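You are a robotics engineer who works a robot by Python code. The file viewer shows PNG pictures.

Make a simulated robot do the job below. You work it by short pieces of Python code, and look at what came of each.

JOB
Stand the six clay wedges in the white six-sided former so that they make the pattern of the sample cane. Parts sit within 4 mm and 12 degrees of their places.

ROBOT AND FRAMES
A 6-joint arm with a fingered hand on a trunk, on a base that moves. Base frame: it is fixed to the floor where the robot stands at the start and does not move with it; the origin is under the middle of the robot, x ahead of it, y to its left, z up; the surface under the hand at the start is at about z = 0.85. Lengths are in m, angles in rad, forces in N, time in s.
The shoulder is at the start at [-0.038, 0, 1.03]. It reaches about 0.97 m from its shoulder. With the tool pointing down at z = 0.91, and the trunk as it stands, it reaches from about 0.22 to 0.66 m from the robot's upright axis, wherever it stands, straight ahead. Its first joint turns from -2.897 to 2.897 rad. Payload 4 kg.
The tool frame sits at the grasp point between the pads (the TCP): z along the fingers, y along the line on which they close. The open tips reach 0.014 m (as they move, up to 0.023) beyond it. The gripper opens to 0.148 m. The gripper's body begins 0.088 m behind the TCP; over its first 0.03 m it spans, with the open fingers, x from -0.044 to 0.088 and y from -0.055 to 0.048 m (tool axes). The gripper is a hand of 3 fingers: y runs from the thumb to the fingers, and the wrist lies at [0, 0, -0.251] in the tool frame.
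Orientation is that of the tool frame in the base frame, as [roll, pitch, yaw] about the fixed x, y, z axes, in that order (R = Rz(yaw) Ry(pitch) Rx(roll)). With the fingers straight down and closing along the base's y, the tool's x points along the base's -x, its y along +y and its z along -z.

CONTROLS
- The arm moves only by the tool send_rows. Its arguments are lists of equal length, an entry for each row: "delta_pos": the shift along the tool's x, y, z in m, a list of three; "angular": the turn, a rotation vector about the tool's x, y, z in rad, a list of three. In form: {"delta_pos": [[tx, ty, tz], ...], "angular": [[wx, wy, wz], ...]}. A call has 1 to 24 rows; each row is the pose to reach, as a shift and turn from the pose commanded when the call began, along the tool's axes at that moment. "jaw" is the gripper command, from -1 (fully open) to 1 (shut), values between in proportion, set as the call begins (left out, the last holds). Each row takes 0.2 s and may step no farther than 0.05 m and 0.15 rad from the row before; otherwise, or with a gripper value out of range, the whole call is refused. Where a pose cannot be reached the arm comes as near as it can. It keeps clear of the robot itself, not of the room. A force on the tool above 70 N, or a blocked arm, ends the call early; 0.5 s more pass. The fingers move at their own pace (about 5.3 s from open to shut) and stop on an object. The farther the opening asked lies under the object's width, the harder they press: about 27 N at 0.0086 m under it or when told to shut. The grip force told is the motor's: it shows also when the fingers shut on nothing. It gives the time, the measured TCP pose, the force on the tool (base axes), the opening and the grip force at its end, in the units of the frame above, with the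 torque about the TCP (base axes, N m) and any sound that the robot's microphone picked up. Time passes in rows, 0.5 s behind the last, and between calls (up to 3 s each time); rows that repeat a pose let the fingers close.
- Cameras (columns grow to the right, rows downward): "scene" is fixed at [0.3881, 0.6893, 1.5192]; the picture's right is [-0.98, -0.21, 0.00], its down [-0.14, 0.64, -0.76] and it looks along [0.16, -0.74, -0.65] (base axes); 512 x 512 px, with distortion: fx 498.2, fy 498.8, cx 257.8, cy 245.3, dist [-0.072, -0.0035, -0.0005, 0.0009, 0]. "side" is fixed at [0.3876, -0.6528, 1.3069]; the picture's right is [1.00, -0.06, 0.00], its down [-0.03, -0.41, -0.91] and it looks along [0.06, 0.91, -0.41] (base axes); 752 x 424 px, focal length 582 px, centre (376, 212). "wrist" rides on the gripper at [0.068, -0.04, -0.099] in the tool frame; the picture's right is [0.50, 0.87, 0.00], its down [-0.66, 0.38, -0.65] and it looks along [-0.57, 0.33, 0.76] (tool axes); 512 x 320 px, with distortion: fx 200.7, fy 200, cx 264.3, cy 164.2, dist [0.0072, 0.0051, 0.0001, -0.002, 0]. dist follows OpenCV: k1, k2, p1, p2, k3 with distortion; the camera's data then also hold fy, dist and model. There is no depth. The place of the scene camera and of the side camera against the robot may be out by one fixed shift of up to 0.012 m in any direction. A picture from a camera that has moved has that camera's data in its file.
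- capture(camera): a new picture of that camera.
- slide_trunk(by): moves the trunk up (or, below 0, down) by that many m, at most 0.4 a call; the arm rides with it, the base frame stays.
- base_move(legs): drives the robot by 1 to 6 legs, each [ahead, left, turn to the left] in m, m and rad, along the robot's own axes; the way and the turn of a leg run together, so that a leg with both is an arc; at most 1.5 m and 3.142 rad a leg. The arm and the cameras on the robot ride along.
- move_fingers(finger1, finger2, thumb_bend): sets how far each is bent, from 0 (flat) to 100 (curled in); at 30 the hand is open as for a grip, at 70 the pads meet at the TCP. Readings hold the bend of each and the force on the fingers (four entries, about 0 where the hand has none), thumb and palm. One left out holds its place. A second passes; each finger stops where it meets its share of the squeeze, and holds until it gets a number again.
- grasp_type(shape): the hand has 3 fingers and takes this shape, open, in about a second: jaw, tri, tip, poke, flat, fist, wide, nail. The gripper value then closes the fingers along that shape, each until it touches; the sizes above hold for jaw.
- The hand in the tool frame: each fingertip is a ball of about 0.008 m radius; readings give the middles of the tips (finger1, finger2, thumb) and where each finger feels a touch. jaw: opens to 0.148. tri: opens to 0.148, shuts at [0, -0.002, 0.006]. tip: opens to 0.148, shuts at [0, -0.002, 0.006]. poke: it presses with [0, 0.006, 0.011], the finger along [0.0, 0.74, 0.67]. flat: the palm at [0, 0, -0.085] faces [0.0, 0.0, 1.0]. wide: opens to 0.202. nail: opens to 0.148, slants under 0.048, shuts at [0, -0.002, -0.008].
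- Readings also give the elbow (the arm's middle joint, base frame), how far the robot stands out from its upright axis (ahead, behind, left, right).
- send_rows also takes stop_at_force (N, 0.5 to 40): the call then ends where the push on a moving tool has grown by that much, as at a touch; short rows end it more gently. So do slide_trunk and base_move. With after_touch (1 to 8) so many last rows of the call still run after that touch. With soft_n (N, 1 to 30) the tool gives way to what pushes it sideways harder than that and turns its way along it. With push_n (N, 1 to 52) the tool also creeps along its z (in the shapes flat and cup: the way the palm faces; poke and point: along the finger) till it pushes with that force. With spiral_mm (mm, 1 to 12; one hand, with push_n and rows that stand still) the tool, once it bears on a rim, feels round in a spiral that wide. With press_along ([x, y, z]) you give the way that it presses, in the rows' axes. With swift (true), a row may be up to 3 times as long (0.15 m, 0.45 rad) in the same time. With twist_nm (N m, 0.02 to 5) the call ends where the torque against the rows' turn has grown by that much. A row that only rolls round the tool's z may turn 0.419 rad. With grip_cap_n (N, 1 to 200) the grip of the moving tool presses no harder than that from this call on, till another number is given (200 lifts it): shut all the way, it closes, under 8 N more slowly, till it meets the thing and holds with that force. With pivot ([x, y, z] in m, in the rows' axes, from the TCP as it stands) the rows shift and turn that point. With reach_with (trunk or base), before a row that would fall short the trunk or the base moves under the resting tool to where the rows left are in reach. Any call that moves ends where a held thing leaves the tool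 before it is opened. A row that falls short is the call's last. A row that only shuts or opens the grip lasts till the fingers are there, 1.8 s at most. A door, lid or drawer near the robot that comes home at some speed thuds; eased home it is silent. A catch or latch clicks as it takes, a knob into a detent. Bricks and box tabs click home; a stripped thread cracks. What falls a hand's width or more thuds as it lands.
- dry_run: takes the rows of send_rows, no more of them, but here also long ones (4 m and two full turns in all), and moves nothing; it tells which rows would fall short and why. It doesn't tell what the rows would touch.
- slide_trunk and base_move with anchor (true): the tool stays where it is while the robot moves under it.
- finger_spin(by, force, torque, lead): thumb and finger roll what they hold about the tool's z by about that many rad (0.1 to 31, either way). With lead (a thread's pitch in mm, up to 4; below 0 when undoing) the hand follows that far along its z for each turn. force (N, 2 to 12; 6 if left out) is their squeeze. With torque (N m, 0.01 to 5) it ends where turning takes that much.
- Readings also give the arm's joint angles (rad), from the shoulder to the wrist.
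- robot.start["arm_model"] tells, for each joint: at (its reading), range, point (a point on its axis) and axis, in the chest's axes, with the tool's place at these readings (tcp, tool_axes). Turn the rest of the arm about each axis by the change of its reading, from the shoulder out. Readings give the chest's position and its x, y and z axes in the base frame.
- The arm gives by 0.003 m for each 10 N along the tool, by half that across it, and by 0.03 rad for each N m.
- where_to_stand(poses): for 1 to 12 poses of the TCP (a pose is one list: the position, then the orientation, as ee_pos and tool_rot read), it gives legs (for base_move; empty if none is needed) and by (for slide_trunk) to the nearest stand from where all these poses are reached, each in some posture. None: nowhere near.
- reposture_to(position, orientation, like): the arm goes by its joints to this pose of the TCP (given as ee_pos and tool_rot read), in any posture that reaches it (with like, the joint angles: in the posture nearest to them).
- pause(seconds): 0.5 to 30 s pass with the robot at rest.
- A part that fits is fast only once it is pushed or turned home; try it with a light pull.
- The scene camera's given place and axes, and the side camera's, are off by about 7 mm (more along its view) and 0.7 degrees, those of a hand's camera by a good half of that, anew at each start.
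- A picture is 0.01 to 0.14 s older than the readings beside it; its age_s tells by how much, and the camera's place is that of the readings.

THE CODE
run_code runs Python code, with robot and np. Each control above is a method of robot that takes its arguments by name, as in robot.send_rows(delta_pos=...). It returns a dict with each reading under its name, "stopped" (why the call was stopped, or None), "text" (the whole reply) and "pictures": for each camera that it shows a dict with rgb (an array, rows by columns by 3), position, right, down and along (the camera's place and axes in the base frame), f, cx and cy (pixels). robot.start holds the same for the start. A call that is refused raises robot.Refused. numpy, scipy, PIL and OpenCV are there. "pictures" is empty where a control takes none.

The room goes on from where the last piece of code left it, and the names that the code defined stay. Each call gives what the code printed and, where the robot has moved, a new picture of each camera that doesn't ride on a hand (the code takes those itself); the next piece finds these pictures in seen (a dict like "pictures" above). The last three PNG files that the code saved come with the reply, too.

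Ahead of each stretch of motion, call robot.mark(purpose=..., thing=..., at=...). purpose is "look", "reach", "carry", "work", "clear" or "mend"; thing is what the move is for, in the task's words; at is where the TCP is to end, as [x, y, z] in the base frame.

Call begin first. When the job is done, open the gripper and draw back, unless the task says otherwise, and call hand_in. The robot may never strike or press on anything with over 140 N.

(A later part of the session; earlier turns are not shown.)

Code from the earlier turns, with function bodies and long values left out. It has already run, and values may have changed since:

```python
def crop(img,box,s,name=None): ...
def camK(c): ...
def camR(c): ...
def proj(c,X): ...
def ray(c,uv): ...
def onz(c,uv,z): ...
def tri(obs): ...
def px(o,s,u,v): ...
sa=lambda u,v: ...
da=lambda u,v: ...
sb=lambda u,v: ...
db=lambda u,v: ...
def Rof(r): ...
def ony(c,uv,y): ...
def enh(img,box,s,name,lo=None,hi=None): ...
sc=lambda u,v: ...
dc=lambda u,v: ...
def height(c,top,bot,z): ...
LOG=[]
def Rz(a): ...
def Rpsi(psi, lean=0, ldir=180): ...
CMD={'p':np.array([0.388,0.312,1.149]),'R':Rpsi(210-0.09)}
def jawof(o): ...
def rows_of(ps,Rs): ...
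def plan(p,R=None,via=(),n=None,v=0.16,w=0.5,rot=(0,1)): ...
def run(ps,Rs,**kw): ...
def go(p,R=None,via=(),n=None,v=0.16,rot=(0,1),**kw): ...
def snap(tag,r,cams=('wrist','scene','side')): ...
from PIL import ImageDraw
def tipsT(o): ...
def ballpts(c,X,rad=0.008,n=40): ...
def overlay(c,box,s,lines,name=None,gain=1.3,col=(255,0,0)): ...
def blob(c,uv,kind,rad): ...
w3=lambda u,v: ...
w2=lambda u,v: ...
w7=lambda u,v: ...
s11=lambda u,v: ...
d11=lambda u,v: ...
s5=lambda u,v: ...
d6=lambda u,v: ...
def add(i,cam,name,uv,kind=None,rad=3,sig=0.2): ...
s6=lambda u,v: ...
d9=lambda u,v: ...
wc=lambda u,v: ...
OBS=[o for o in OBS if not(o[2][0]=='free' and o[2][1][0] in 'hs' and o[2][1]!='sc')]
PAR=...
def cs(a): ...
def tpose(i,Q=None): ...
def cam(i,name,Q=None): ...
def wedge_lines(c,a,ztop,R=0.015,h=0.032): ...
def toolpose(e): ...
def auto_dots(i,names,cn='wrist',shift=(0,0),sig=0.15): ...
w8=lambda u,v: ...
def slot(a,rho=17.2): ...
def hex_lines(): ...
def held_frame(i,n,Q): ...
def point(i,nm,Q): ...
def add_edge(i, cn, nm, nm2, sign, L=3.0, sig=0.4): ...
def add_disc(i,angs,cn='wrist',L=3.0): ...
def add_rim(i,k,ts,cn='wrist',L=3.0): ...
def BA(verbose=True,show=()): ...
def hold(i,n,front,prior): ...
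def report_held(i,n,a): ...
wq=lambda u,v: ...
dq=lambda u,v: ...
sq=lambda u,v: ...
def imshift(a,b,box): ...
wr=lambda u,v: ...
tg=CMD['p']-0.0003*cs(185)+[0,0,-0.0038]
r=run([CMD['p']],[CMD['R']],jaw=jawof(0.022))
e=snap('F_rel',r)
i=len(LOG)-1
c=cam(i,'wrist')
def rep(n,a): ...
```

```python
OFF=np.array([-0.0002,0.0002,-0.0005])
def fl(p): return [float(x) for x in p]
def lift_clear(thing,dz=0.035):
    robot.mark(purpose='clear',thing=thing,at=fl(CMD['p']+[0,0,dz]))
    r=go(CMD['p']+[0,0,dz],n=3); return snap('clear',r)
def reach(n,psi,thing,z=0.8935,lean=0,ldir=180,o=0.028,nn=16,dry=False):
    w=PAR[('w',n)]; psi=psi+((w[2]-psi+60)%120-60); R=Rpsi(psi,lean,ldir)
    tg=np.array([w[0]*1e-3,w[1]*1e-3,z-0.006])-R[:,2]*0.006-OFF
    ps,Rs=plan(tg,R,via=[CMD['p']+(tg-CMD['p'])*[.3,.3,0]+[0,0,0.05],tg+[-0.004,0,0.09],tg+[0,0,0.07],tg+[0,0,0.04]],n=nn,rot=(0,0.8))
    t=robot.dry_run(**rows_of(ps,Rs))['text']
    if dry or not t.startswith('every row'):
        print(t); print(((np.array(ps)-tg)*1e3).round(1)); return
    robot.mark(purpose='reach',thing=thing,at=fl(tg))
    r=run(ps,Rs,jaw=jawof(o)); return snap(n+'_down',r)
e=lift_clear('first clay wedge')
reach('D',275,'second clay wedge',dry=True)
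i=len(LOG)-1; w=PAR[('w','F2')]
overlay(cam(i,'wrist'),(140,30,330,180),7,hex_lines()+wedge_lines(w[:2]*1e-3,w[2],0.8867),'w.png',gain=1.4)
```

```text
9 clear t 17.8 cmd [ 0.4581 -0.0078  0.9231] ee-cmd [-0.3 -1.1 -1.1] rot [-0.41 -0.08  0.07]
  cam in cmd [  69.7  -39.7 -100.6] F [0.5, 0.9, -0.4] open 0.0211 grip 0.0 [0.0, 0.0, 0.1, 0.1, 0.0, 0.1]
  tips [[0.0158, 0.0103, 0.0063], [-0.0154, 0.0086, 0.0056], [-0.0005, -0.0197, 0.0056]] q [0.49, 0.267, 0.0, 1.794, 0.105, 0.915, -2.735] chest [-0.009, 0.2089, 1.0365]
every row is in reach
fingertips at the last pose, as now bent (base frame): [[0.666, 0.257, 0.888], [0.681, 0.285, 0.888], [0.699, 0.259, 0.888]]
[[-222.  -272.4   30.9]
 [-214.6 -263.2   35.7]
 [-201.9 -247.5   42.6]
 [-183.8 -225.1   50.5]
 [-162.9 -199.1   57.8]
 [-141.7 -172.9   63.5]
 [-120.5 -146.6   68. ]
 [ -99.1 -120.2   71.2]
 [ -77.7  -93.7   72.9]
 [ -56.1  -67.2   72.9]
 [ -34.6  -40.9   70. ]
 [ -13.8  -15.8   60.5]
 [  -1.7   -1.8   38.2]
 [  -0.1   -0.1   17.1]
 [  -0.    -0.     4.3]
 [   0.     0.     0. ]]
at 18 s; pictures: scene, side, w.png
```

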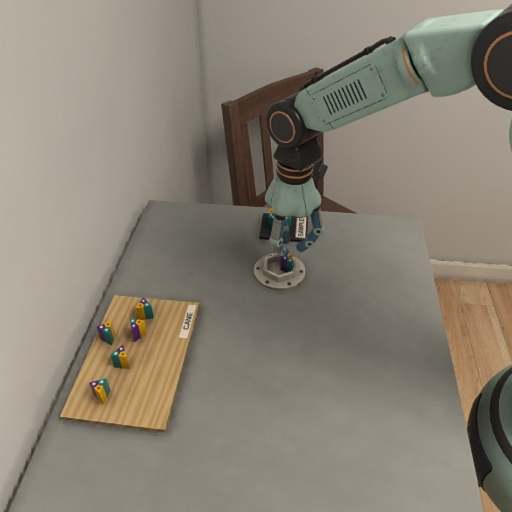

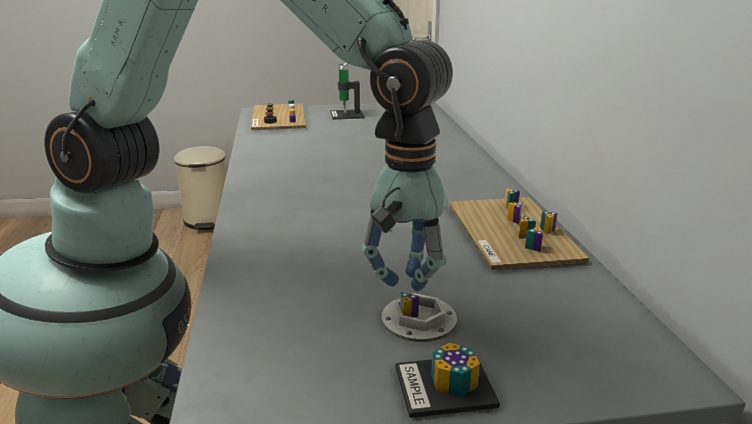

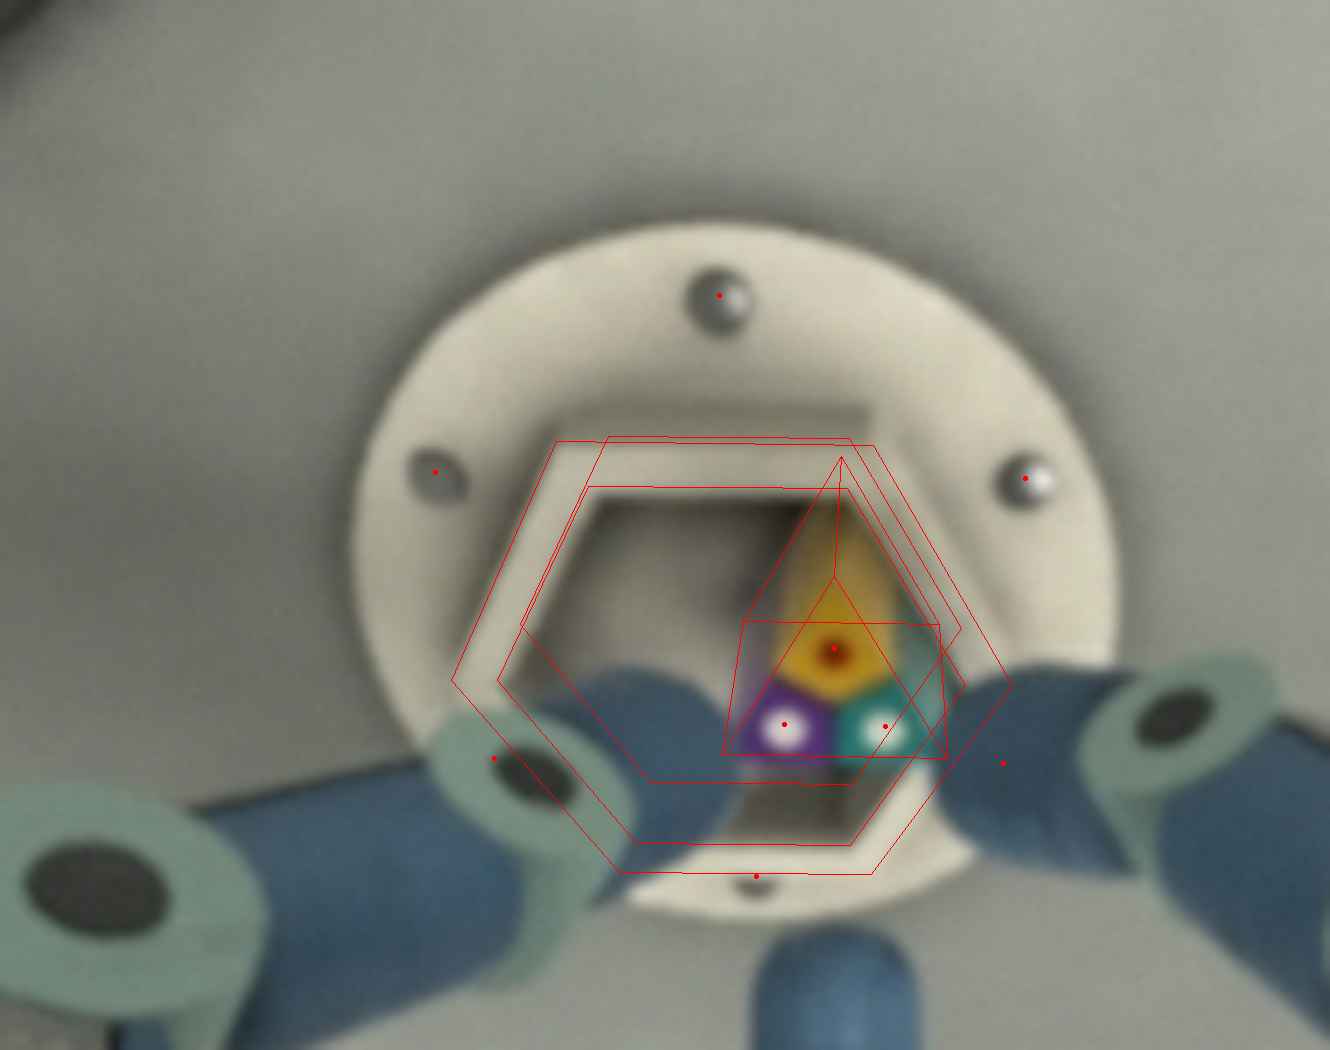

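```python
add_disc(9,list(range(172,345,12))+[48,56,64,80,90,100,108]); add_rim(9,2,[.15,.3,.45,.6,.75]); add_rim(9,3,[.15,.3,.5,.7]); add_rim(9,5,[.3,.5,.7]); auto_dots(9,['F2P','F2Y','F2T'],shift=(0,1))
auto_dots(9,['F2P','F2Y','F2T'],'scene',sig=0.2)
e=reach('D',275,'second clay wedge',nn=18); i=len(LOG)-1
def centring(i,n):
    auto_dots(i,[n+k for k in 'PYT']); BA(False,show=[('w',n),('t',i)])
    p,R=tpose(i); w=PAR[('w',n)]; d=np.r_[w[:2],PAR['geo'][0]]-(p+R[:,2]*0.006)*1e3; v=R@cs(-30)
    dy=(w[2]-np.degrees(np.arctan2(v[1],v[0]))+60)%120-60
    print('wedge top - tips centre',d.round(2),'yaw',round(dy,1),'tool-cmd',((p-LOG[i]['cp'])*1e3).round(2))
    c=cam(i,'wrist'); overlay(c,(120,40,400,240),5,wedge_lines(w[:2]*1e-3,w[2],PAR['geo'][0]*1e-3),'w.png'); return d,dy
d,dy=centring(i,'D'); rep('F2',185)
```

```text
10 D_down t 21.7 cmd [0.6826 0.2676 0.894 ] ee-cmd [-0.3 -1.1 -1.1] rot [-0.17 -0.09 -0.06]
  cam in cmd [ 69.7 -39.4 -99.2] F [-0.7, 0.3, 0.3] open 0.0276 grip 0.1 [0.1, 0.0, 0.0, 0.1, 0.1, 0.1]
  tips [[0.0193, 0.0112, 0.0058], [-0.0191, 0.0111, 0.0058], [0.0005, -0.0223, 0.0064]] q [-0.093, 0.757, 0.0, 0.958, -0.019, 1.239, -2.606] chest [-0.0088, 0.2089, 1.0365]
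moved 10 wrist ('dot', 'D', 'P') [-1.13  2.58]
moved 10 wrist ('dot', 'D', 'Y') [-1.39  2.38]
moved 10 wrist ('dot', 'D', 'T') [-1.13  2.33]
('w', 'D') [682.53 268.28 -85.64] +- [0.31 0.34 0.5 ]
('t', 10) [-0.41 -1.22 -0.5   0.    0.    0.  ] +- [0.31 0.41 0.43 0.09 0.09 0.09]
chi 0.52
wedge top - tips centre [0.67 2.1  5.46] yaw -0.4 tool-cmd [-0.72 -1.46 -1.39]
F2 rho 15.78 tang 0.51 yaw -0.7
at 22 s; pictures: scene, side, w.png
```

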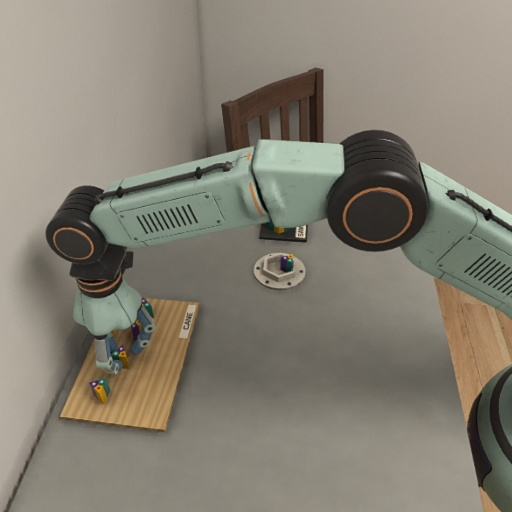

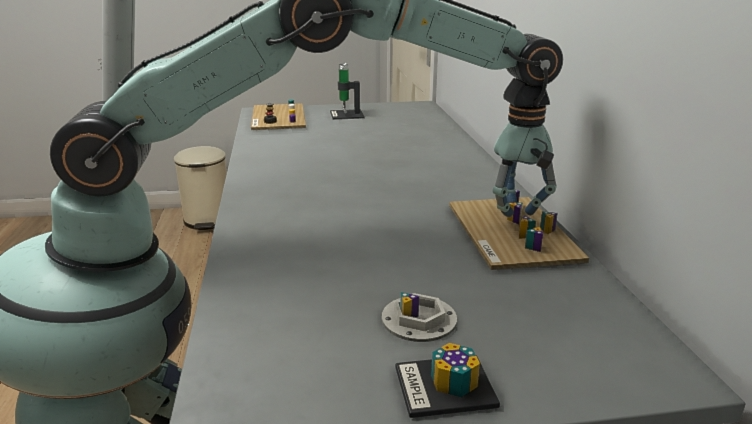

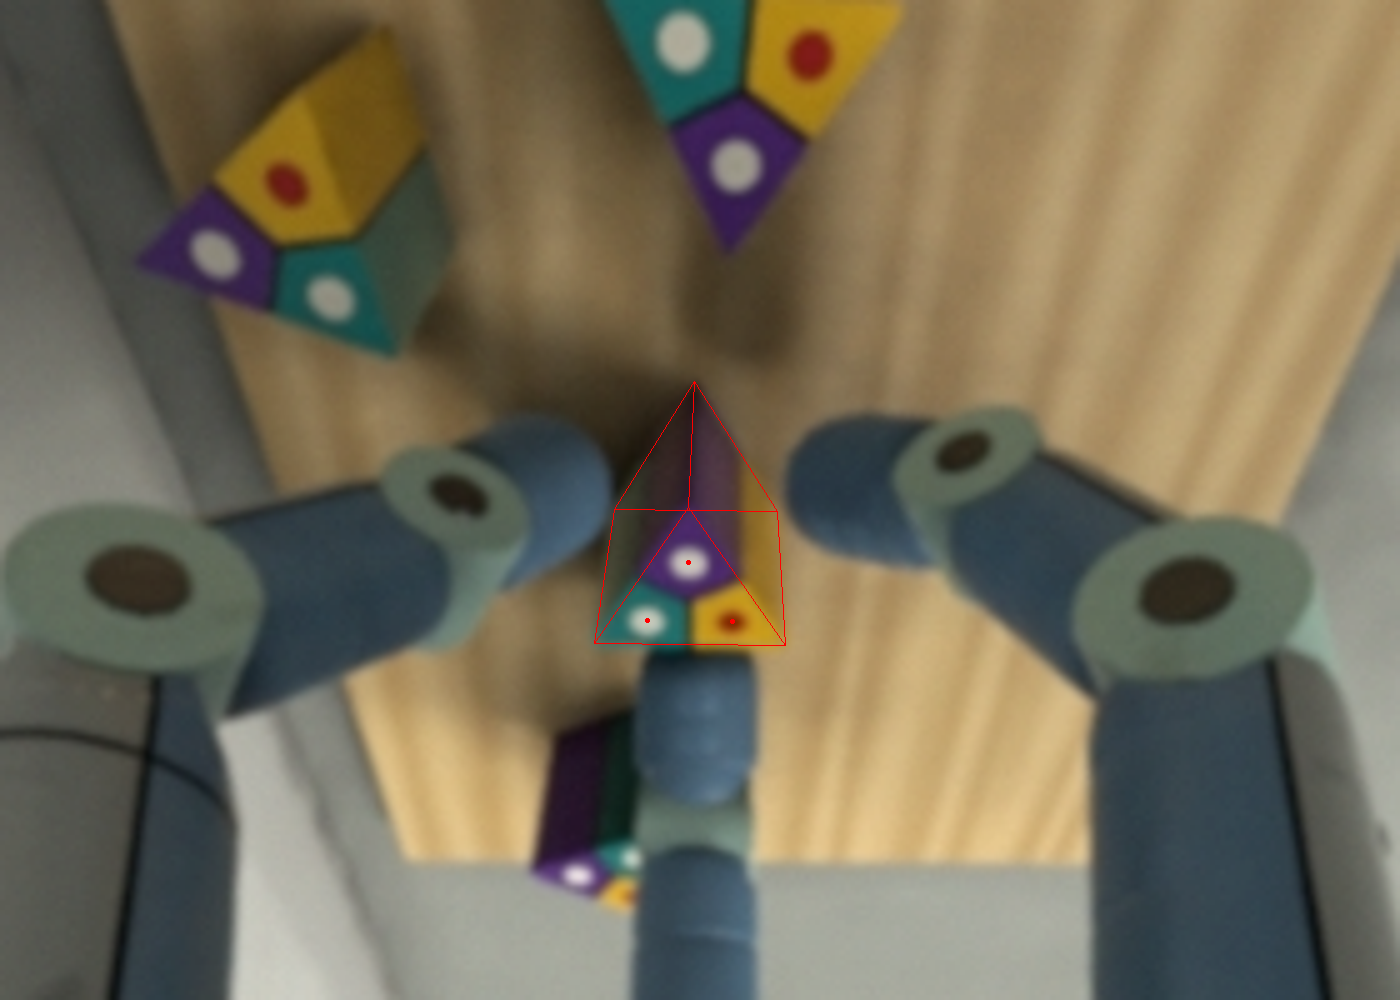

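```python
auto_dots(10,['BP','BY','BT','CP','CY','CT','EP'])
w5=lambda u,v:px((120,40),5,u,v)
for nm,k,lv,uv in [('C','P',0,w5(130,263)),('C','T',0,w5(400,362)),('C','Y',1,w5(385,22)),('B','P',0,w5(729,261)),('B','Y',0,w5(909,6))]: add(10,'wrist',('cor',nm,k,lv),uv,sig=0.5)
BA(False,show=['wrist','geo',('t',10)]+[('w',k) for k in 'ABCDE'])
p,R=tpose(10); w=PAR[('w','D')]; d=np.r_[w[:2],PAR['geo'][0]]-(p+R[:,2]*0.006)*1e3; print(d)
def grip(d,n,depth=4.5):
    tg=CMD['p']+np.r_[d[:2],d[2]-depth]*1e-3
    r=run([tg]*3,[CMD['R']]*3,jaw=1.0,grip_cap_n=5); e=snap(n+'_grip',r); print(r.get('touch'),r.get('mean force'))
    return len(LOG)-1
i=grip(d,'D'); 
hold(i,'Dg','P',[0,0,1.5,0,0,0]); auto_dots(i,['BP','BY','BT','CP','CY','CT']); BA(False,show=[('held','Dg'),('t',i)]); print((tpose(i)[0]-CMD['p'])*1e3)
overlay(cam(i,'wrist'),(190,80,330,200),8,wedge_lines(w[:2]*1e-3,w[2],PAR['geo'][0]*1e-3),'w.png',gain=1.7)
```

```text
wrist [ 3.72  1.9   0.43  0.31 -0.07  0.34] +- [0.16 0.25 0.37 0.05 0.07 0.07]
geo [892.09   6.55  15.04  31.57] +- [0.43 0.02 0.07 0.2 ]
('w', 'A') [683.59 163.69 -65.91] +- [0.3  0.35 0.39]
('w', 'B') [681.66 207.15  89.82] +- [0.29 0.33 0.2 ]
('w', 'C') [726.45 225.66  11.8 ] +- [0.33 0.35 0.25]
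('w', 'D') [682.57 268.28 -85.63] +- [0.3  0.33 0.49]
('w', 'E') [690.87 330.68   1.1 ] +- [0.33 0.35 0.54]
('t', 10) [-0.37 -1.15 -0.58  0.04  0.02  0.05] +- [0.3  0.3  0.28 0.08 0.08 0.06]
chi 0.56
[0.67199158 2.01786231 5.56856615]
11 D_grip t 22.8 cmd [0.6832 0.2697 0.8951] ee-cmd [-0.6 -1.7 -0.4] rot [-0.22 -0.19 -0.06]
  cam in cmd [ 69.  -38.5 -99.9] F [-0.2, -0.6, 0.1] open 0.0112 grip 5.4 [3.6, 3.4, 0.1, 0.0, 3.3, 0.1]
  tips [[0.0127, 0.0079, 0.0058], [-0.0122, 0.0068, 0.0068], [0.0004, -0.0139, 0.0065]] q [-0.096, 0.757, 0.0, 0.951, -0.019, 1.244, -2.602] chest [-0.0089, 0.2089, 1.0365]
[[0.0067, 0.0045, 0.0055], [-0.0069, 0.0033, 0.0066], [-0.0004, -0.0081, 0.0057]] [-0.18, 0.16, 0.48]
moved 11 wrist ('dot', 'B', 'P') [-0.71  2.37]
moved 11 wrist ('dot', 'B', 'Y') [-0.86  2.77]
moved 11 wrist ('dot', 'B', 'T') [-0.65  2.84]
moved 11 wrist ('dot', 'C', 'P') [0.07 2.4 ]
moved 11 wrist ('dot', 'C', 'Y') [-0.12  2.58]
moved 11 wrist ('dot', 'C', 'T') [-0.23  2.14]
('held', 'Dg') [ 0.2  -0.06  1.61 -0.04 -0.4   0.54] +- [0.42 0.27 0.56 0.99 0.96 0.61]
('t', 11) [-0.12 -0.81 -0.13  0.    0.01 -0.05] +- [0.26 0.26 0.28 0.09 0.09 0.06]
chi 0.56
[-0.60840445 -0.94170165 -0.67035912]
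at 23 s; pictures: scene, side, w.png
```

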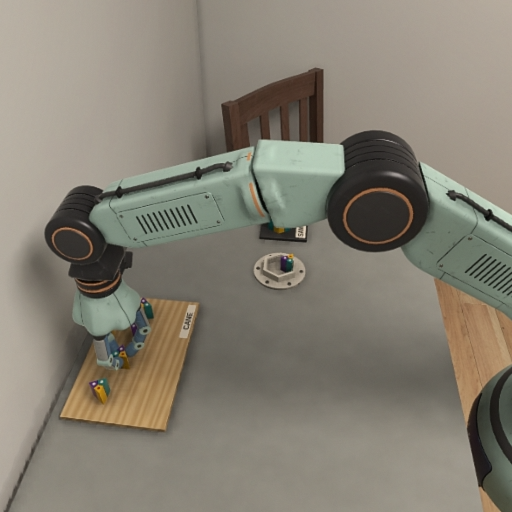

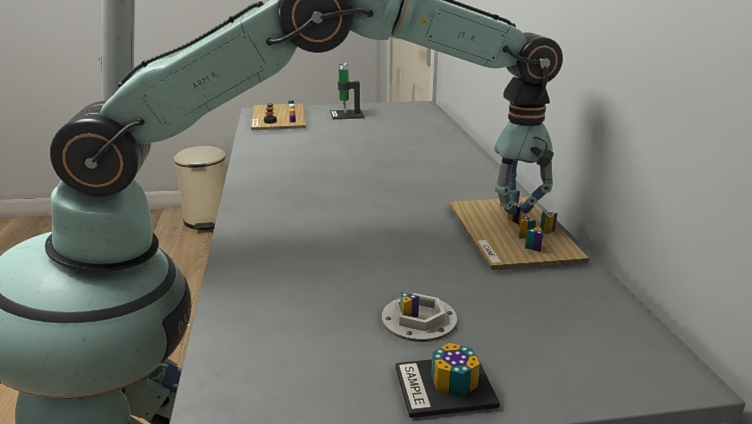

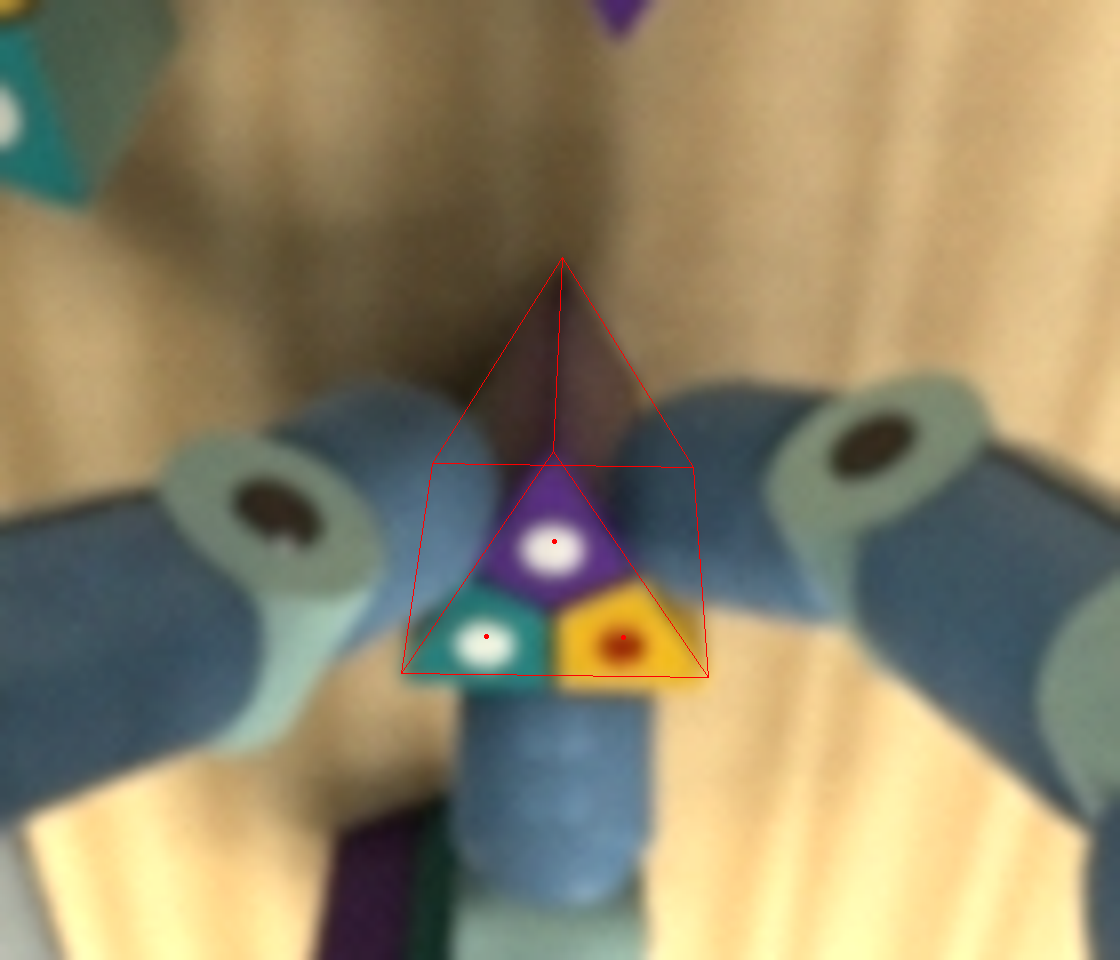

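```python
def carry(tg,R,thing,zend,nn=18,up=(0.07,0.11),dn=(0.08,0.045),back=0.0,dry=False):
    p=CMD['p']; ps,Rs=plan(tg,R,via=[p+[0,0,up[0]],p+[-back,0,up[1]],tg+[0,0,dn[0]],tg+[0,0,dn[1]]],n=nn,rot=(0.09,0.88))
    t=robot.dry_run(**rows_of(ps,Rs))['text']
    if dry or not t.startswith('every row'):
        print(t); print(np.c_[(np.array(ps)-p)*1e3,(np.array(ps)-tg)*1e3].round(1)); return
    robot.mark(purpose='carry',thing=thing,at=fl([tg[0],tg[1],zend]))
    r=run(ps,Rs); snap('over',r); return len(LOG)-1
OFFH=np.array([0.0,0.0006,-0.0009])
sp,a=slot(65,17.2); tg=sp+[0,0,0.908]-OFFH
carry(tg,Rpsi(a+180),'second clay wedge',0.888,dry=True)
```

```text
every row is in reach
fingertips at the last pose, as now bent (base frame): [[0.468, 0.007, 0.903], [0.487, 0.021, 0.903], [0.49, -0.003, 0.903]]
[[  -0.    -0.     3.4  201.3  260.3  -10.5]
 [  -0.1   -0.2   13.4  201.2  260.2   -0.4]
 [  -1.4   -1.9   30.   199.9  258.5   16.2]
 [  -8.   -10.4   50.7  193.3  250.    36.8]
 [ -23.2  -30.    67.6  178.2  230.4   53.7]
 [ -40.8  -52.7   76.6  160.6  207.6   62.8]
 [ -59.   -76.3   81.6  142.3  184.1   67.8]
 [ -77.4 -100.1   84.   123.9  160.2   70.1]
 [ -95.9 -124.    84.4  105.4  136.3   70.6]
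 [-114.4 -147.9   83.2   87.   112.5   69.4]
 [-132.8 -171.7   80.5   68.6   88.7   66.6]
 [-151.  -195.3   75.8   50.3   65.    62. ]
 [-169.  -218.5   68.8   32.3   41.8   54.9]
 [-186.1 -240.6   57.5   15.2   19.7   43.7]
 [-197.1 -254.9   42.6    4.2    5.5   28.8]
 [-200.9 -259.8   27.2    0.4    0.5   13.4]
 [-201.3 -260.3   17.2    0.     0.     3.4]
 [-201.3 -260.3   13.8    0.     0.     0. ]]
at 23 s; pictures: scene, side
```

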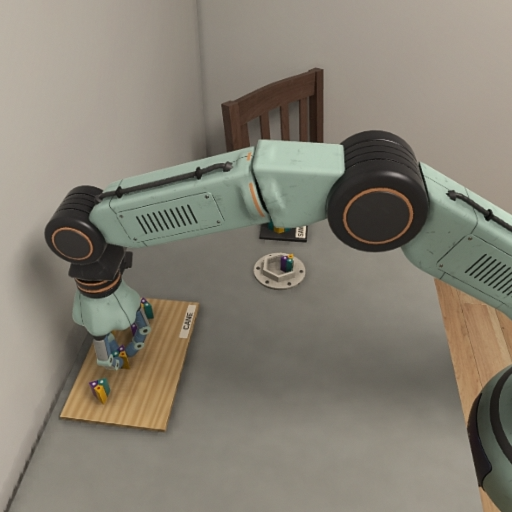

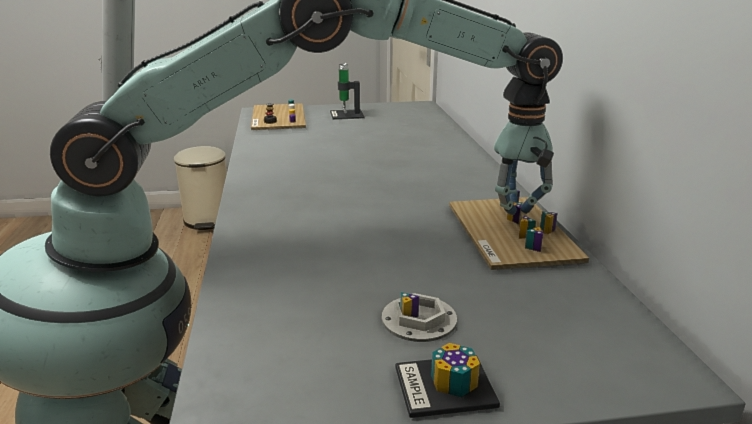

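```python
i=carry(tg,Rpsi(a+180),'second clay wedge',0.888)
def neutral(img,uv):
    u,v=int(round(uv[0])),int(round(uv[1]))
    if not(2<u<img.shape[1]-3 and 2<v<img.shape[0]-3): return False
    c=img[v-1:v+2,u-1:u+2].reshape(-1,3).mean(0); return 0.955<c[0]/c[1]<1.13 and 0.76<c[2]/c[1]<1.0
def auto_former(i,L=3.0):
    global OBS
    OBS=[o for o in OBS if not(o[0]==i and o[1]=='wrist' and o[2][0] in('disc','rim'))]
    n0=len(OBS); add_disc(i,range(0,360,10),L=L)
    for k in range(6): add_rim(i,k,[.15,.32,.5,.68,.85],L=L)
    new=OBS[n0:]; del OBS[n0:]; img=LOG[i]['wrist']['rgb']
    for o in new:
        nn=o[5]; t=np.array([-nn[1],nn[0]])
        if all(neutral(img,o[3]+s*nn+k*t) for s in(-4,0,4) for k in(-2,2)): OBS.append(o)
    return len(OBS)-n0
def show_former(i,box=(150,30,370,210),s=6,extra=(),gain=1.4):
    c=cam(i,'wrist'); L=hex_lines()[1:2]+hex_lines()[3:]+list(extra)
    for k in PAR:
        if isinstance(k,tuple) and k[0]=='w' and k[1] in INF: w=PAR[k]; q=wedge_lines(w[:2]*1e-3,w[2],PAR['zin'][0]*1e-3); L+=[q[0]]+q[5:]
    im=overlay(c,box,s,L,gain=gain); d=ImageDraw.Draw(im)
    for o in OBS:
        if o[0]==i and o[1]=='wrist': u=(o[3]+.5-np.array(box[:2]))*s; d.ellipse([u[0]-2,u[1]-2,u[0]+2,u[1]+2],fill=(0,255,0))
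    im.save('w.png')
def held_lines(i,n):
    T=[point(i,('hcor',n,k,0),PAR) for k in 'PYTP'];B=[point(i,('hcor',n,k,1),PAR) for k in 'PYTP']
    return [np.array(T),np.array(B)]+[np.array([T[k],B[k]]) for k in range(3)]
INF=['F2']
print(auto_former(i)); hold(i,'D','P',[0,0,1.6,0,0,0]); BA(False); print(auto_former(i,2))
BA(False,show=['hex',('held','D'),('t',i)]); report_held(i,'D',65); show_former(i,extra=held_lines(i,'D'))
overlay(cam(i,'side'),(380,255,470,345),10,held_lines(i,'D')[1:2],'a.png');overlay(cam(i,'scene'),(240,220,320,300),11,held_lines(i,'D')[1:2],'b.png');
```

```text
12 over t 26.7 cmd [0.4819 0.0093 0.9089] ee-cmd [-1.2 -1.1  0. ] rot [ 0.12  0.29 -0.01]
  cam in cmd [  68.8  -38.8 -102.1] F [-0.8, 0.8, -0.8] open 0.0114 grip 4.9 [4.7, 4.5, 0.0, 0.0, 4.5, 0.0]
  tips [[0.0127, 0.0079, 0.0058], [-0.0122, 0.0068, 0.0068], [0.0004, -0.0139, 0.0065]] q [0.435, 0.316, 0.0, 1.747, 0.096, 0.915, -2.676] chest [-0.0088, 0.2089, 1.0365]
34
chi 0.54
36
hex [474.81  -5.54  95.31  41.88 854.58  35.11  29.26 868.58] +- [0.25 0.3  0.11 0.09 0.42 0.29 0.08 0.41]
('held', 'D') [-0.33  0.02  1.62 -0.4  -0.25  0.4 ] +- [0.43 0.26 0.56 0.99 0.96 0.61]
('t', 12) [-0.67 -1.12  0.29 -0.04  0.01 -0.02] +- [0.22 0.22 0.29 0.09 0.09 0.09]
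chi 0.54
top [480.9   8.6 907.7] rho 15.37 tang 0.33
bot [480.8   8.8 875.7] rho 15.55 tang 0.57
yaw err -0.43 tool-cmd [-1.23 -0.97  0.39]
at 27 s; pictures: scene, side, w.png, a.png, b.png
```

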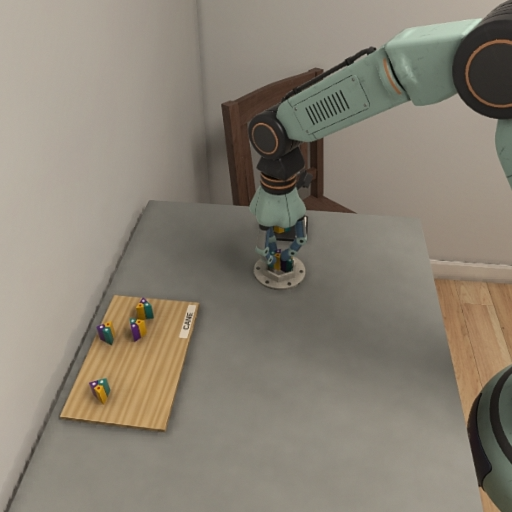

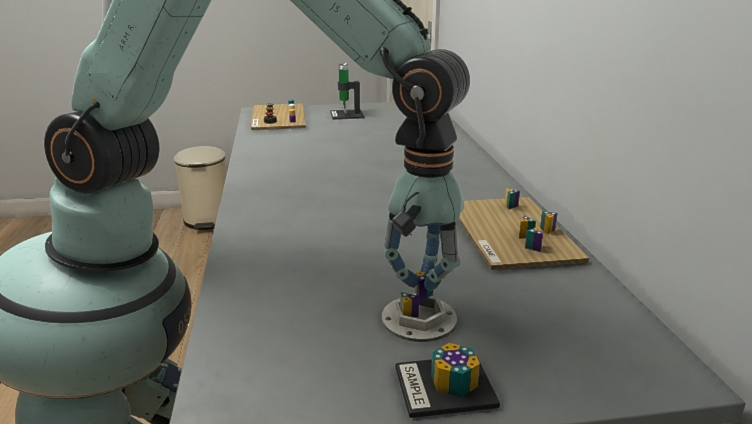

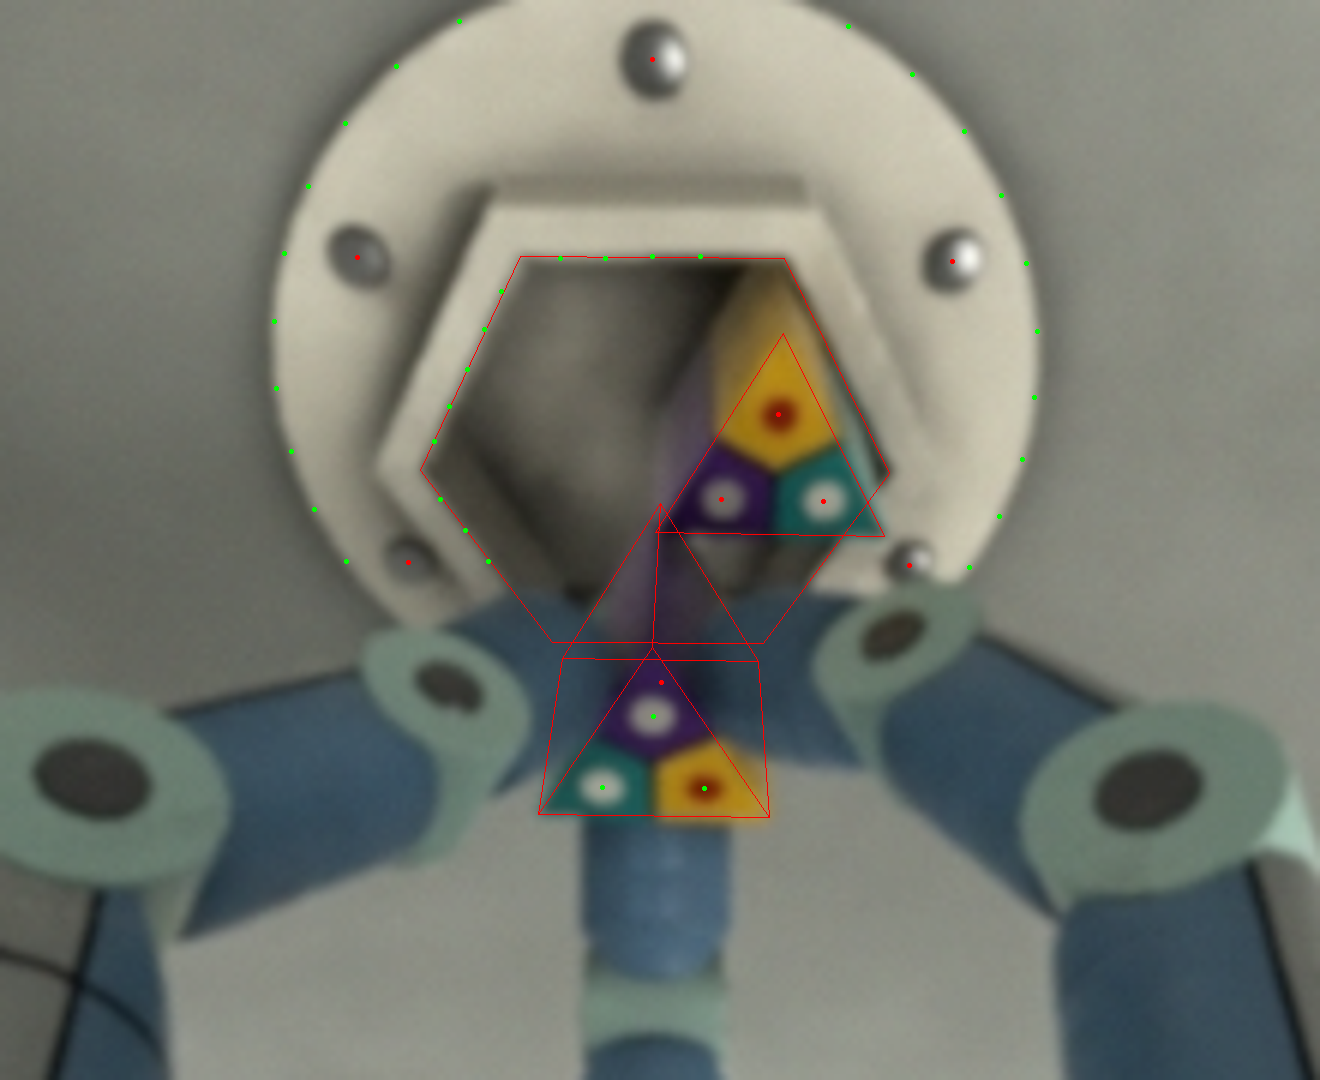

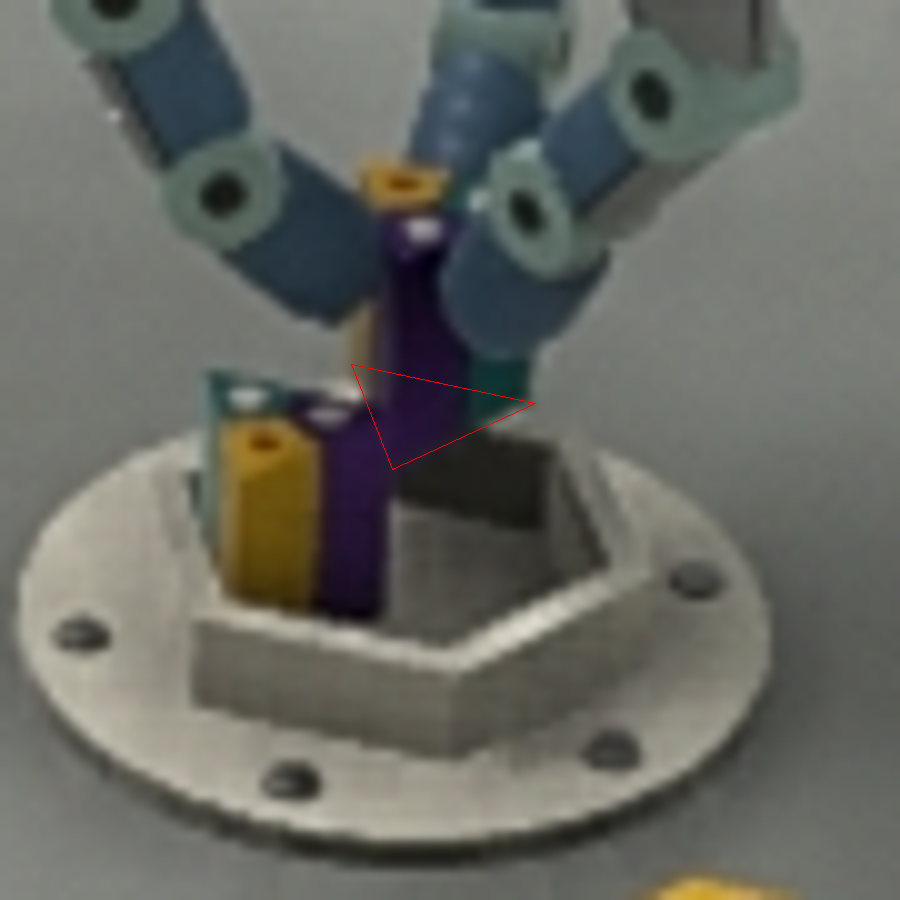

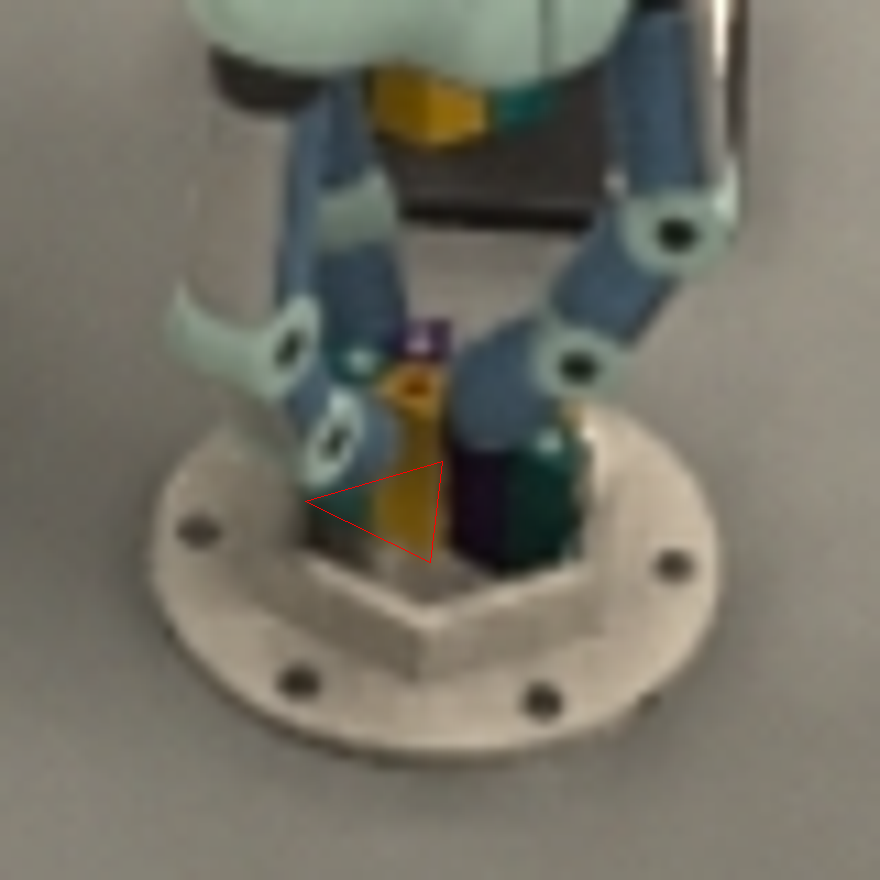

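```python
auto_dots(12,['F2Y','F2T','F2P'])
def lower(a,drho,dtan,dz,n=5,dyaw=0,F=3):
    a=a+PAR['hex'][2]-95; d=(drho*cs(a)+dtan*cs(a+90))*1e-3; tg=CMD['p']+d+[0,0,dz*1e-3]
    r=go(tg,Rz(dyaw)@CMD['R'],via=[CMD['p']+d+[0,0,dz*1e-4]],n=n,stop_at_force=F,rot=(0,0.4)); snap('low',r); return len(LOG)-1
def measure(i,n,front,a,prior,dots=()):
    auto_former(i); hold(i,n,front,prior); BA(False); k=auto_former(i,2); auto_dots(i,dots)
    BA(False,show=['hex',('held',n),('t',i)]); print('edges',k); out=report_held(i,n,a); show_former(i,extra=held_lines(i,n))
    overlay(cam(i,'side'),(380,255,470,345),10,held_lines(i,n)[1:2],'a.png');overlay(cam(i,'scene'),(240,220,320,300),11,held_lines(i,n)[1:2],'b.png'); return out
i=lower(65,0.9,-0.4,-20.0,dyaw=0.3)
measure(i,'D','P',65,[0,0,1.6,0,0,0],['F2Y']);
```

```text
13 low t 28.1 cmd [0.4826 0.01   0.8889] ee-cmd [-0.6 -1.3 -0.5] rot [ 0.11  0.29 -0.31]
  cam in cmd [ 70.6 -38.6 -99.5] F [0.2, -0.1, 0.2] open 0.0114 grip 4.9 [4.5, 4.7, 0.0, 0.0, 4.8, 0.0]
  tips [[0.0127, 0.0079, 0.0058], [-0.0125, 0.0053, 0.0057], [0.0003, -0.0134, 0.0058]] q [0.429, 0.347, 0.0, 1.768, 0.099, 0.862, -2.677] chest [-0.0089, 0.2089, 1.0365]
moved 13 wrist ('hdot', 'D', 'P') [0.82 0.89]
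  out (13, 'wrist', ('hdot', 'D', 'P')) [-0.43 -0.47]
chi 0.58
moved 13 wrist ('dot', 'F2', 'Y') [ 0.26 -2.  ]
hex [474.96  -5.43  95.34  41.88 854.59  35.11  29.29 868.61] +- [0.24 0.28 0.11 0.09 0.41 0.29 0.08 0.4 ]
('held', 'D') [-0.52  0.26  1.64  0.06  0.09  1.52] +- [0.4  0.25 0.53 0.91 0.87 0.53]
('t', 13) [-0.89 -0.39 -0.04 -0.09  0.12 -0.05] +- [0.2  0.2  0.26 0.09 0.09 0.09]
  out (13, 'wrist', ('hdot', 'D', 'P')) [-0.43 -0.47]
  out (13, 'wrist', ('dot', 'F2', 'Y')) [-0.1   1.31]
chi 0.65
edges 32
top [481.3   9.9 886.5] rho 16.60 tang 0.69
bot [481.1   9.8 854.5] rho 16.42 tang 0.84
yaw err -1.51 tool-cmd [-1.65 -0.55 -0.72]
at 28 s; pictures: scene, side, w.png, a.png, b.png
```

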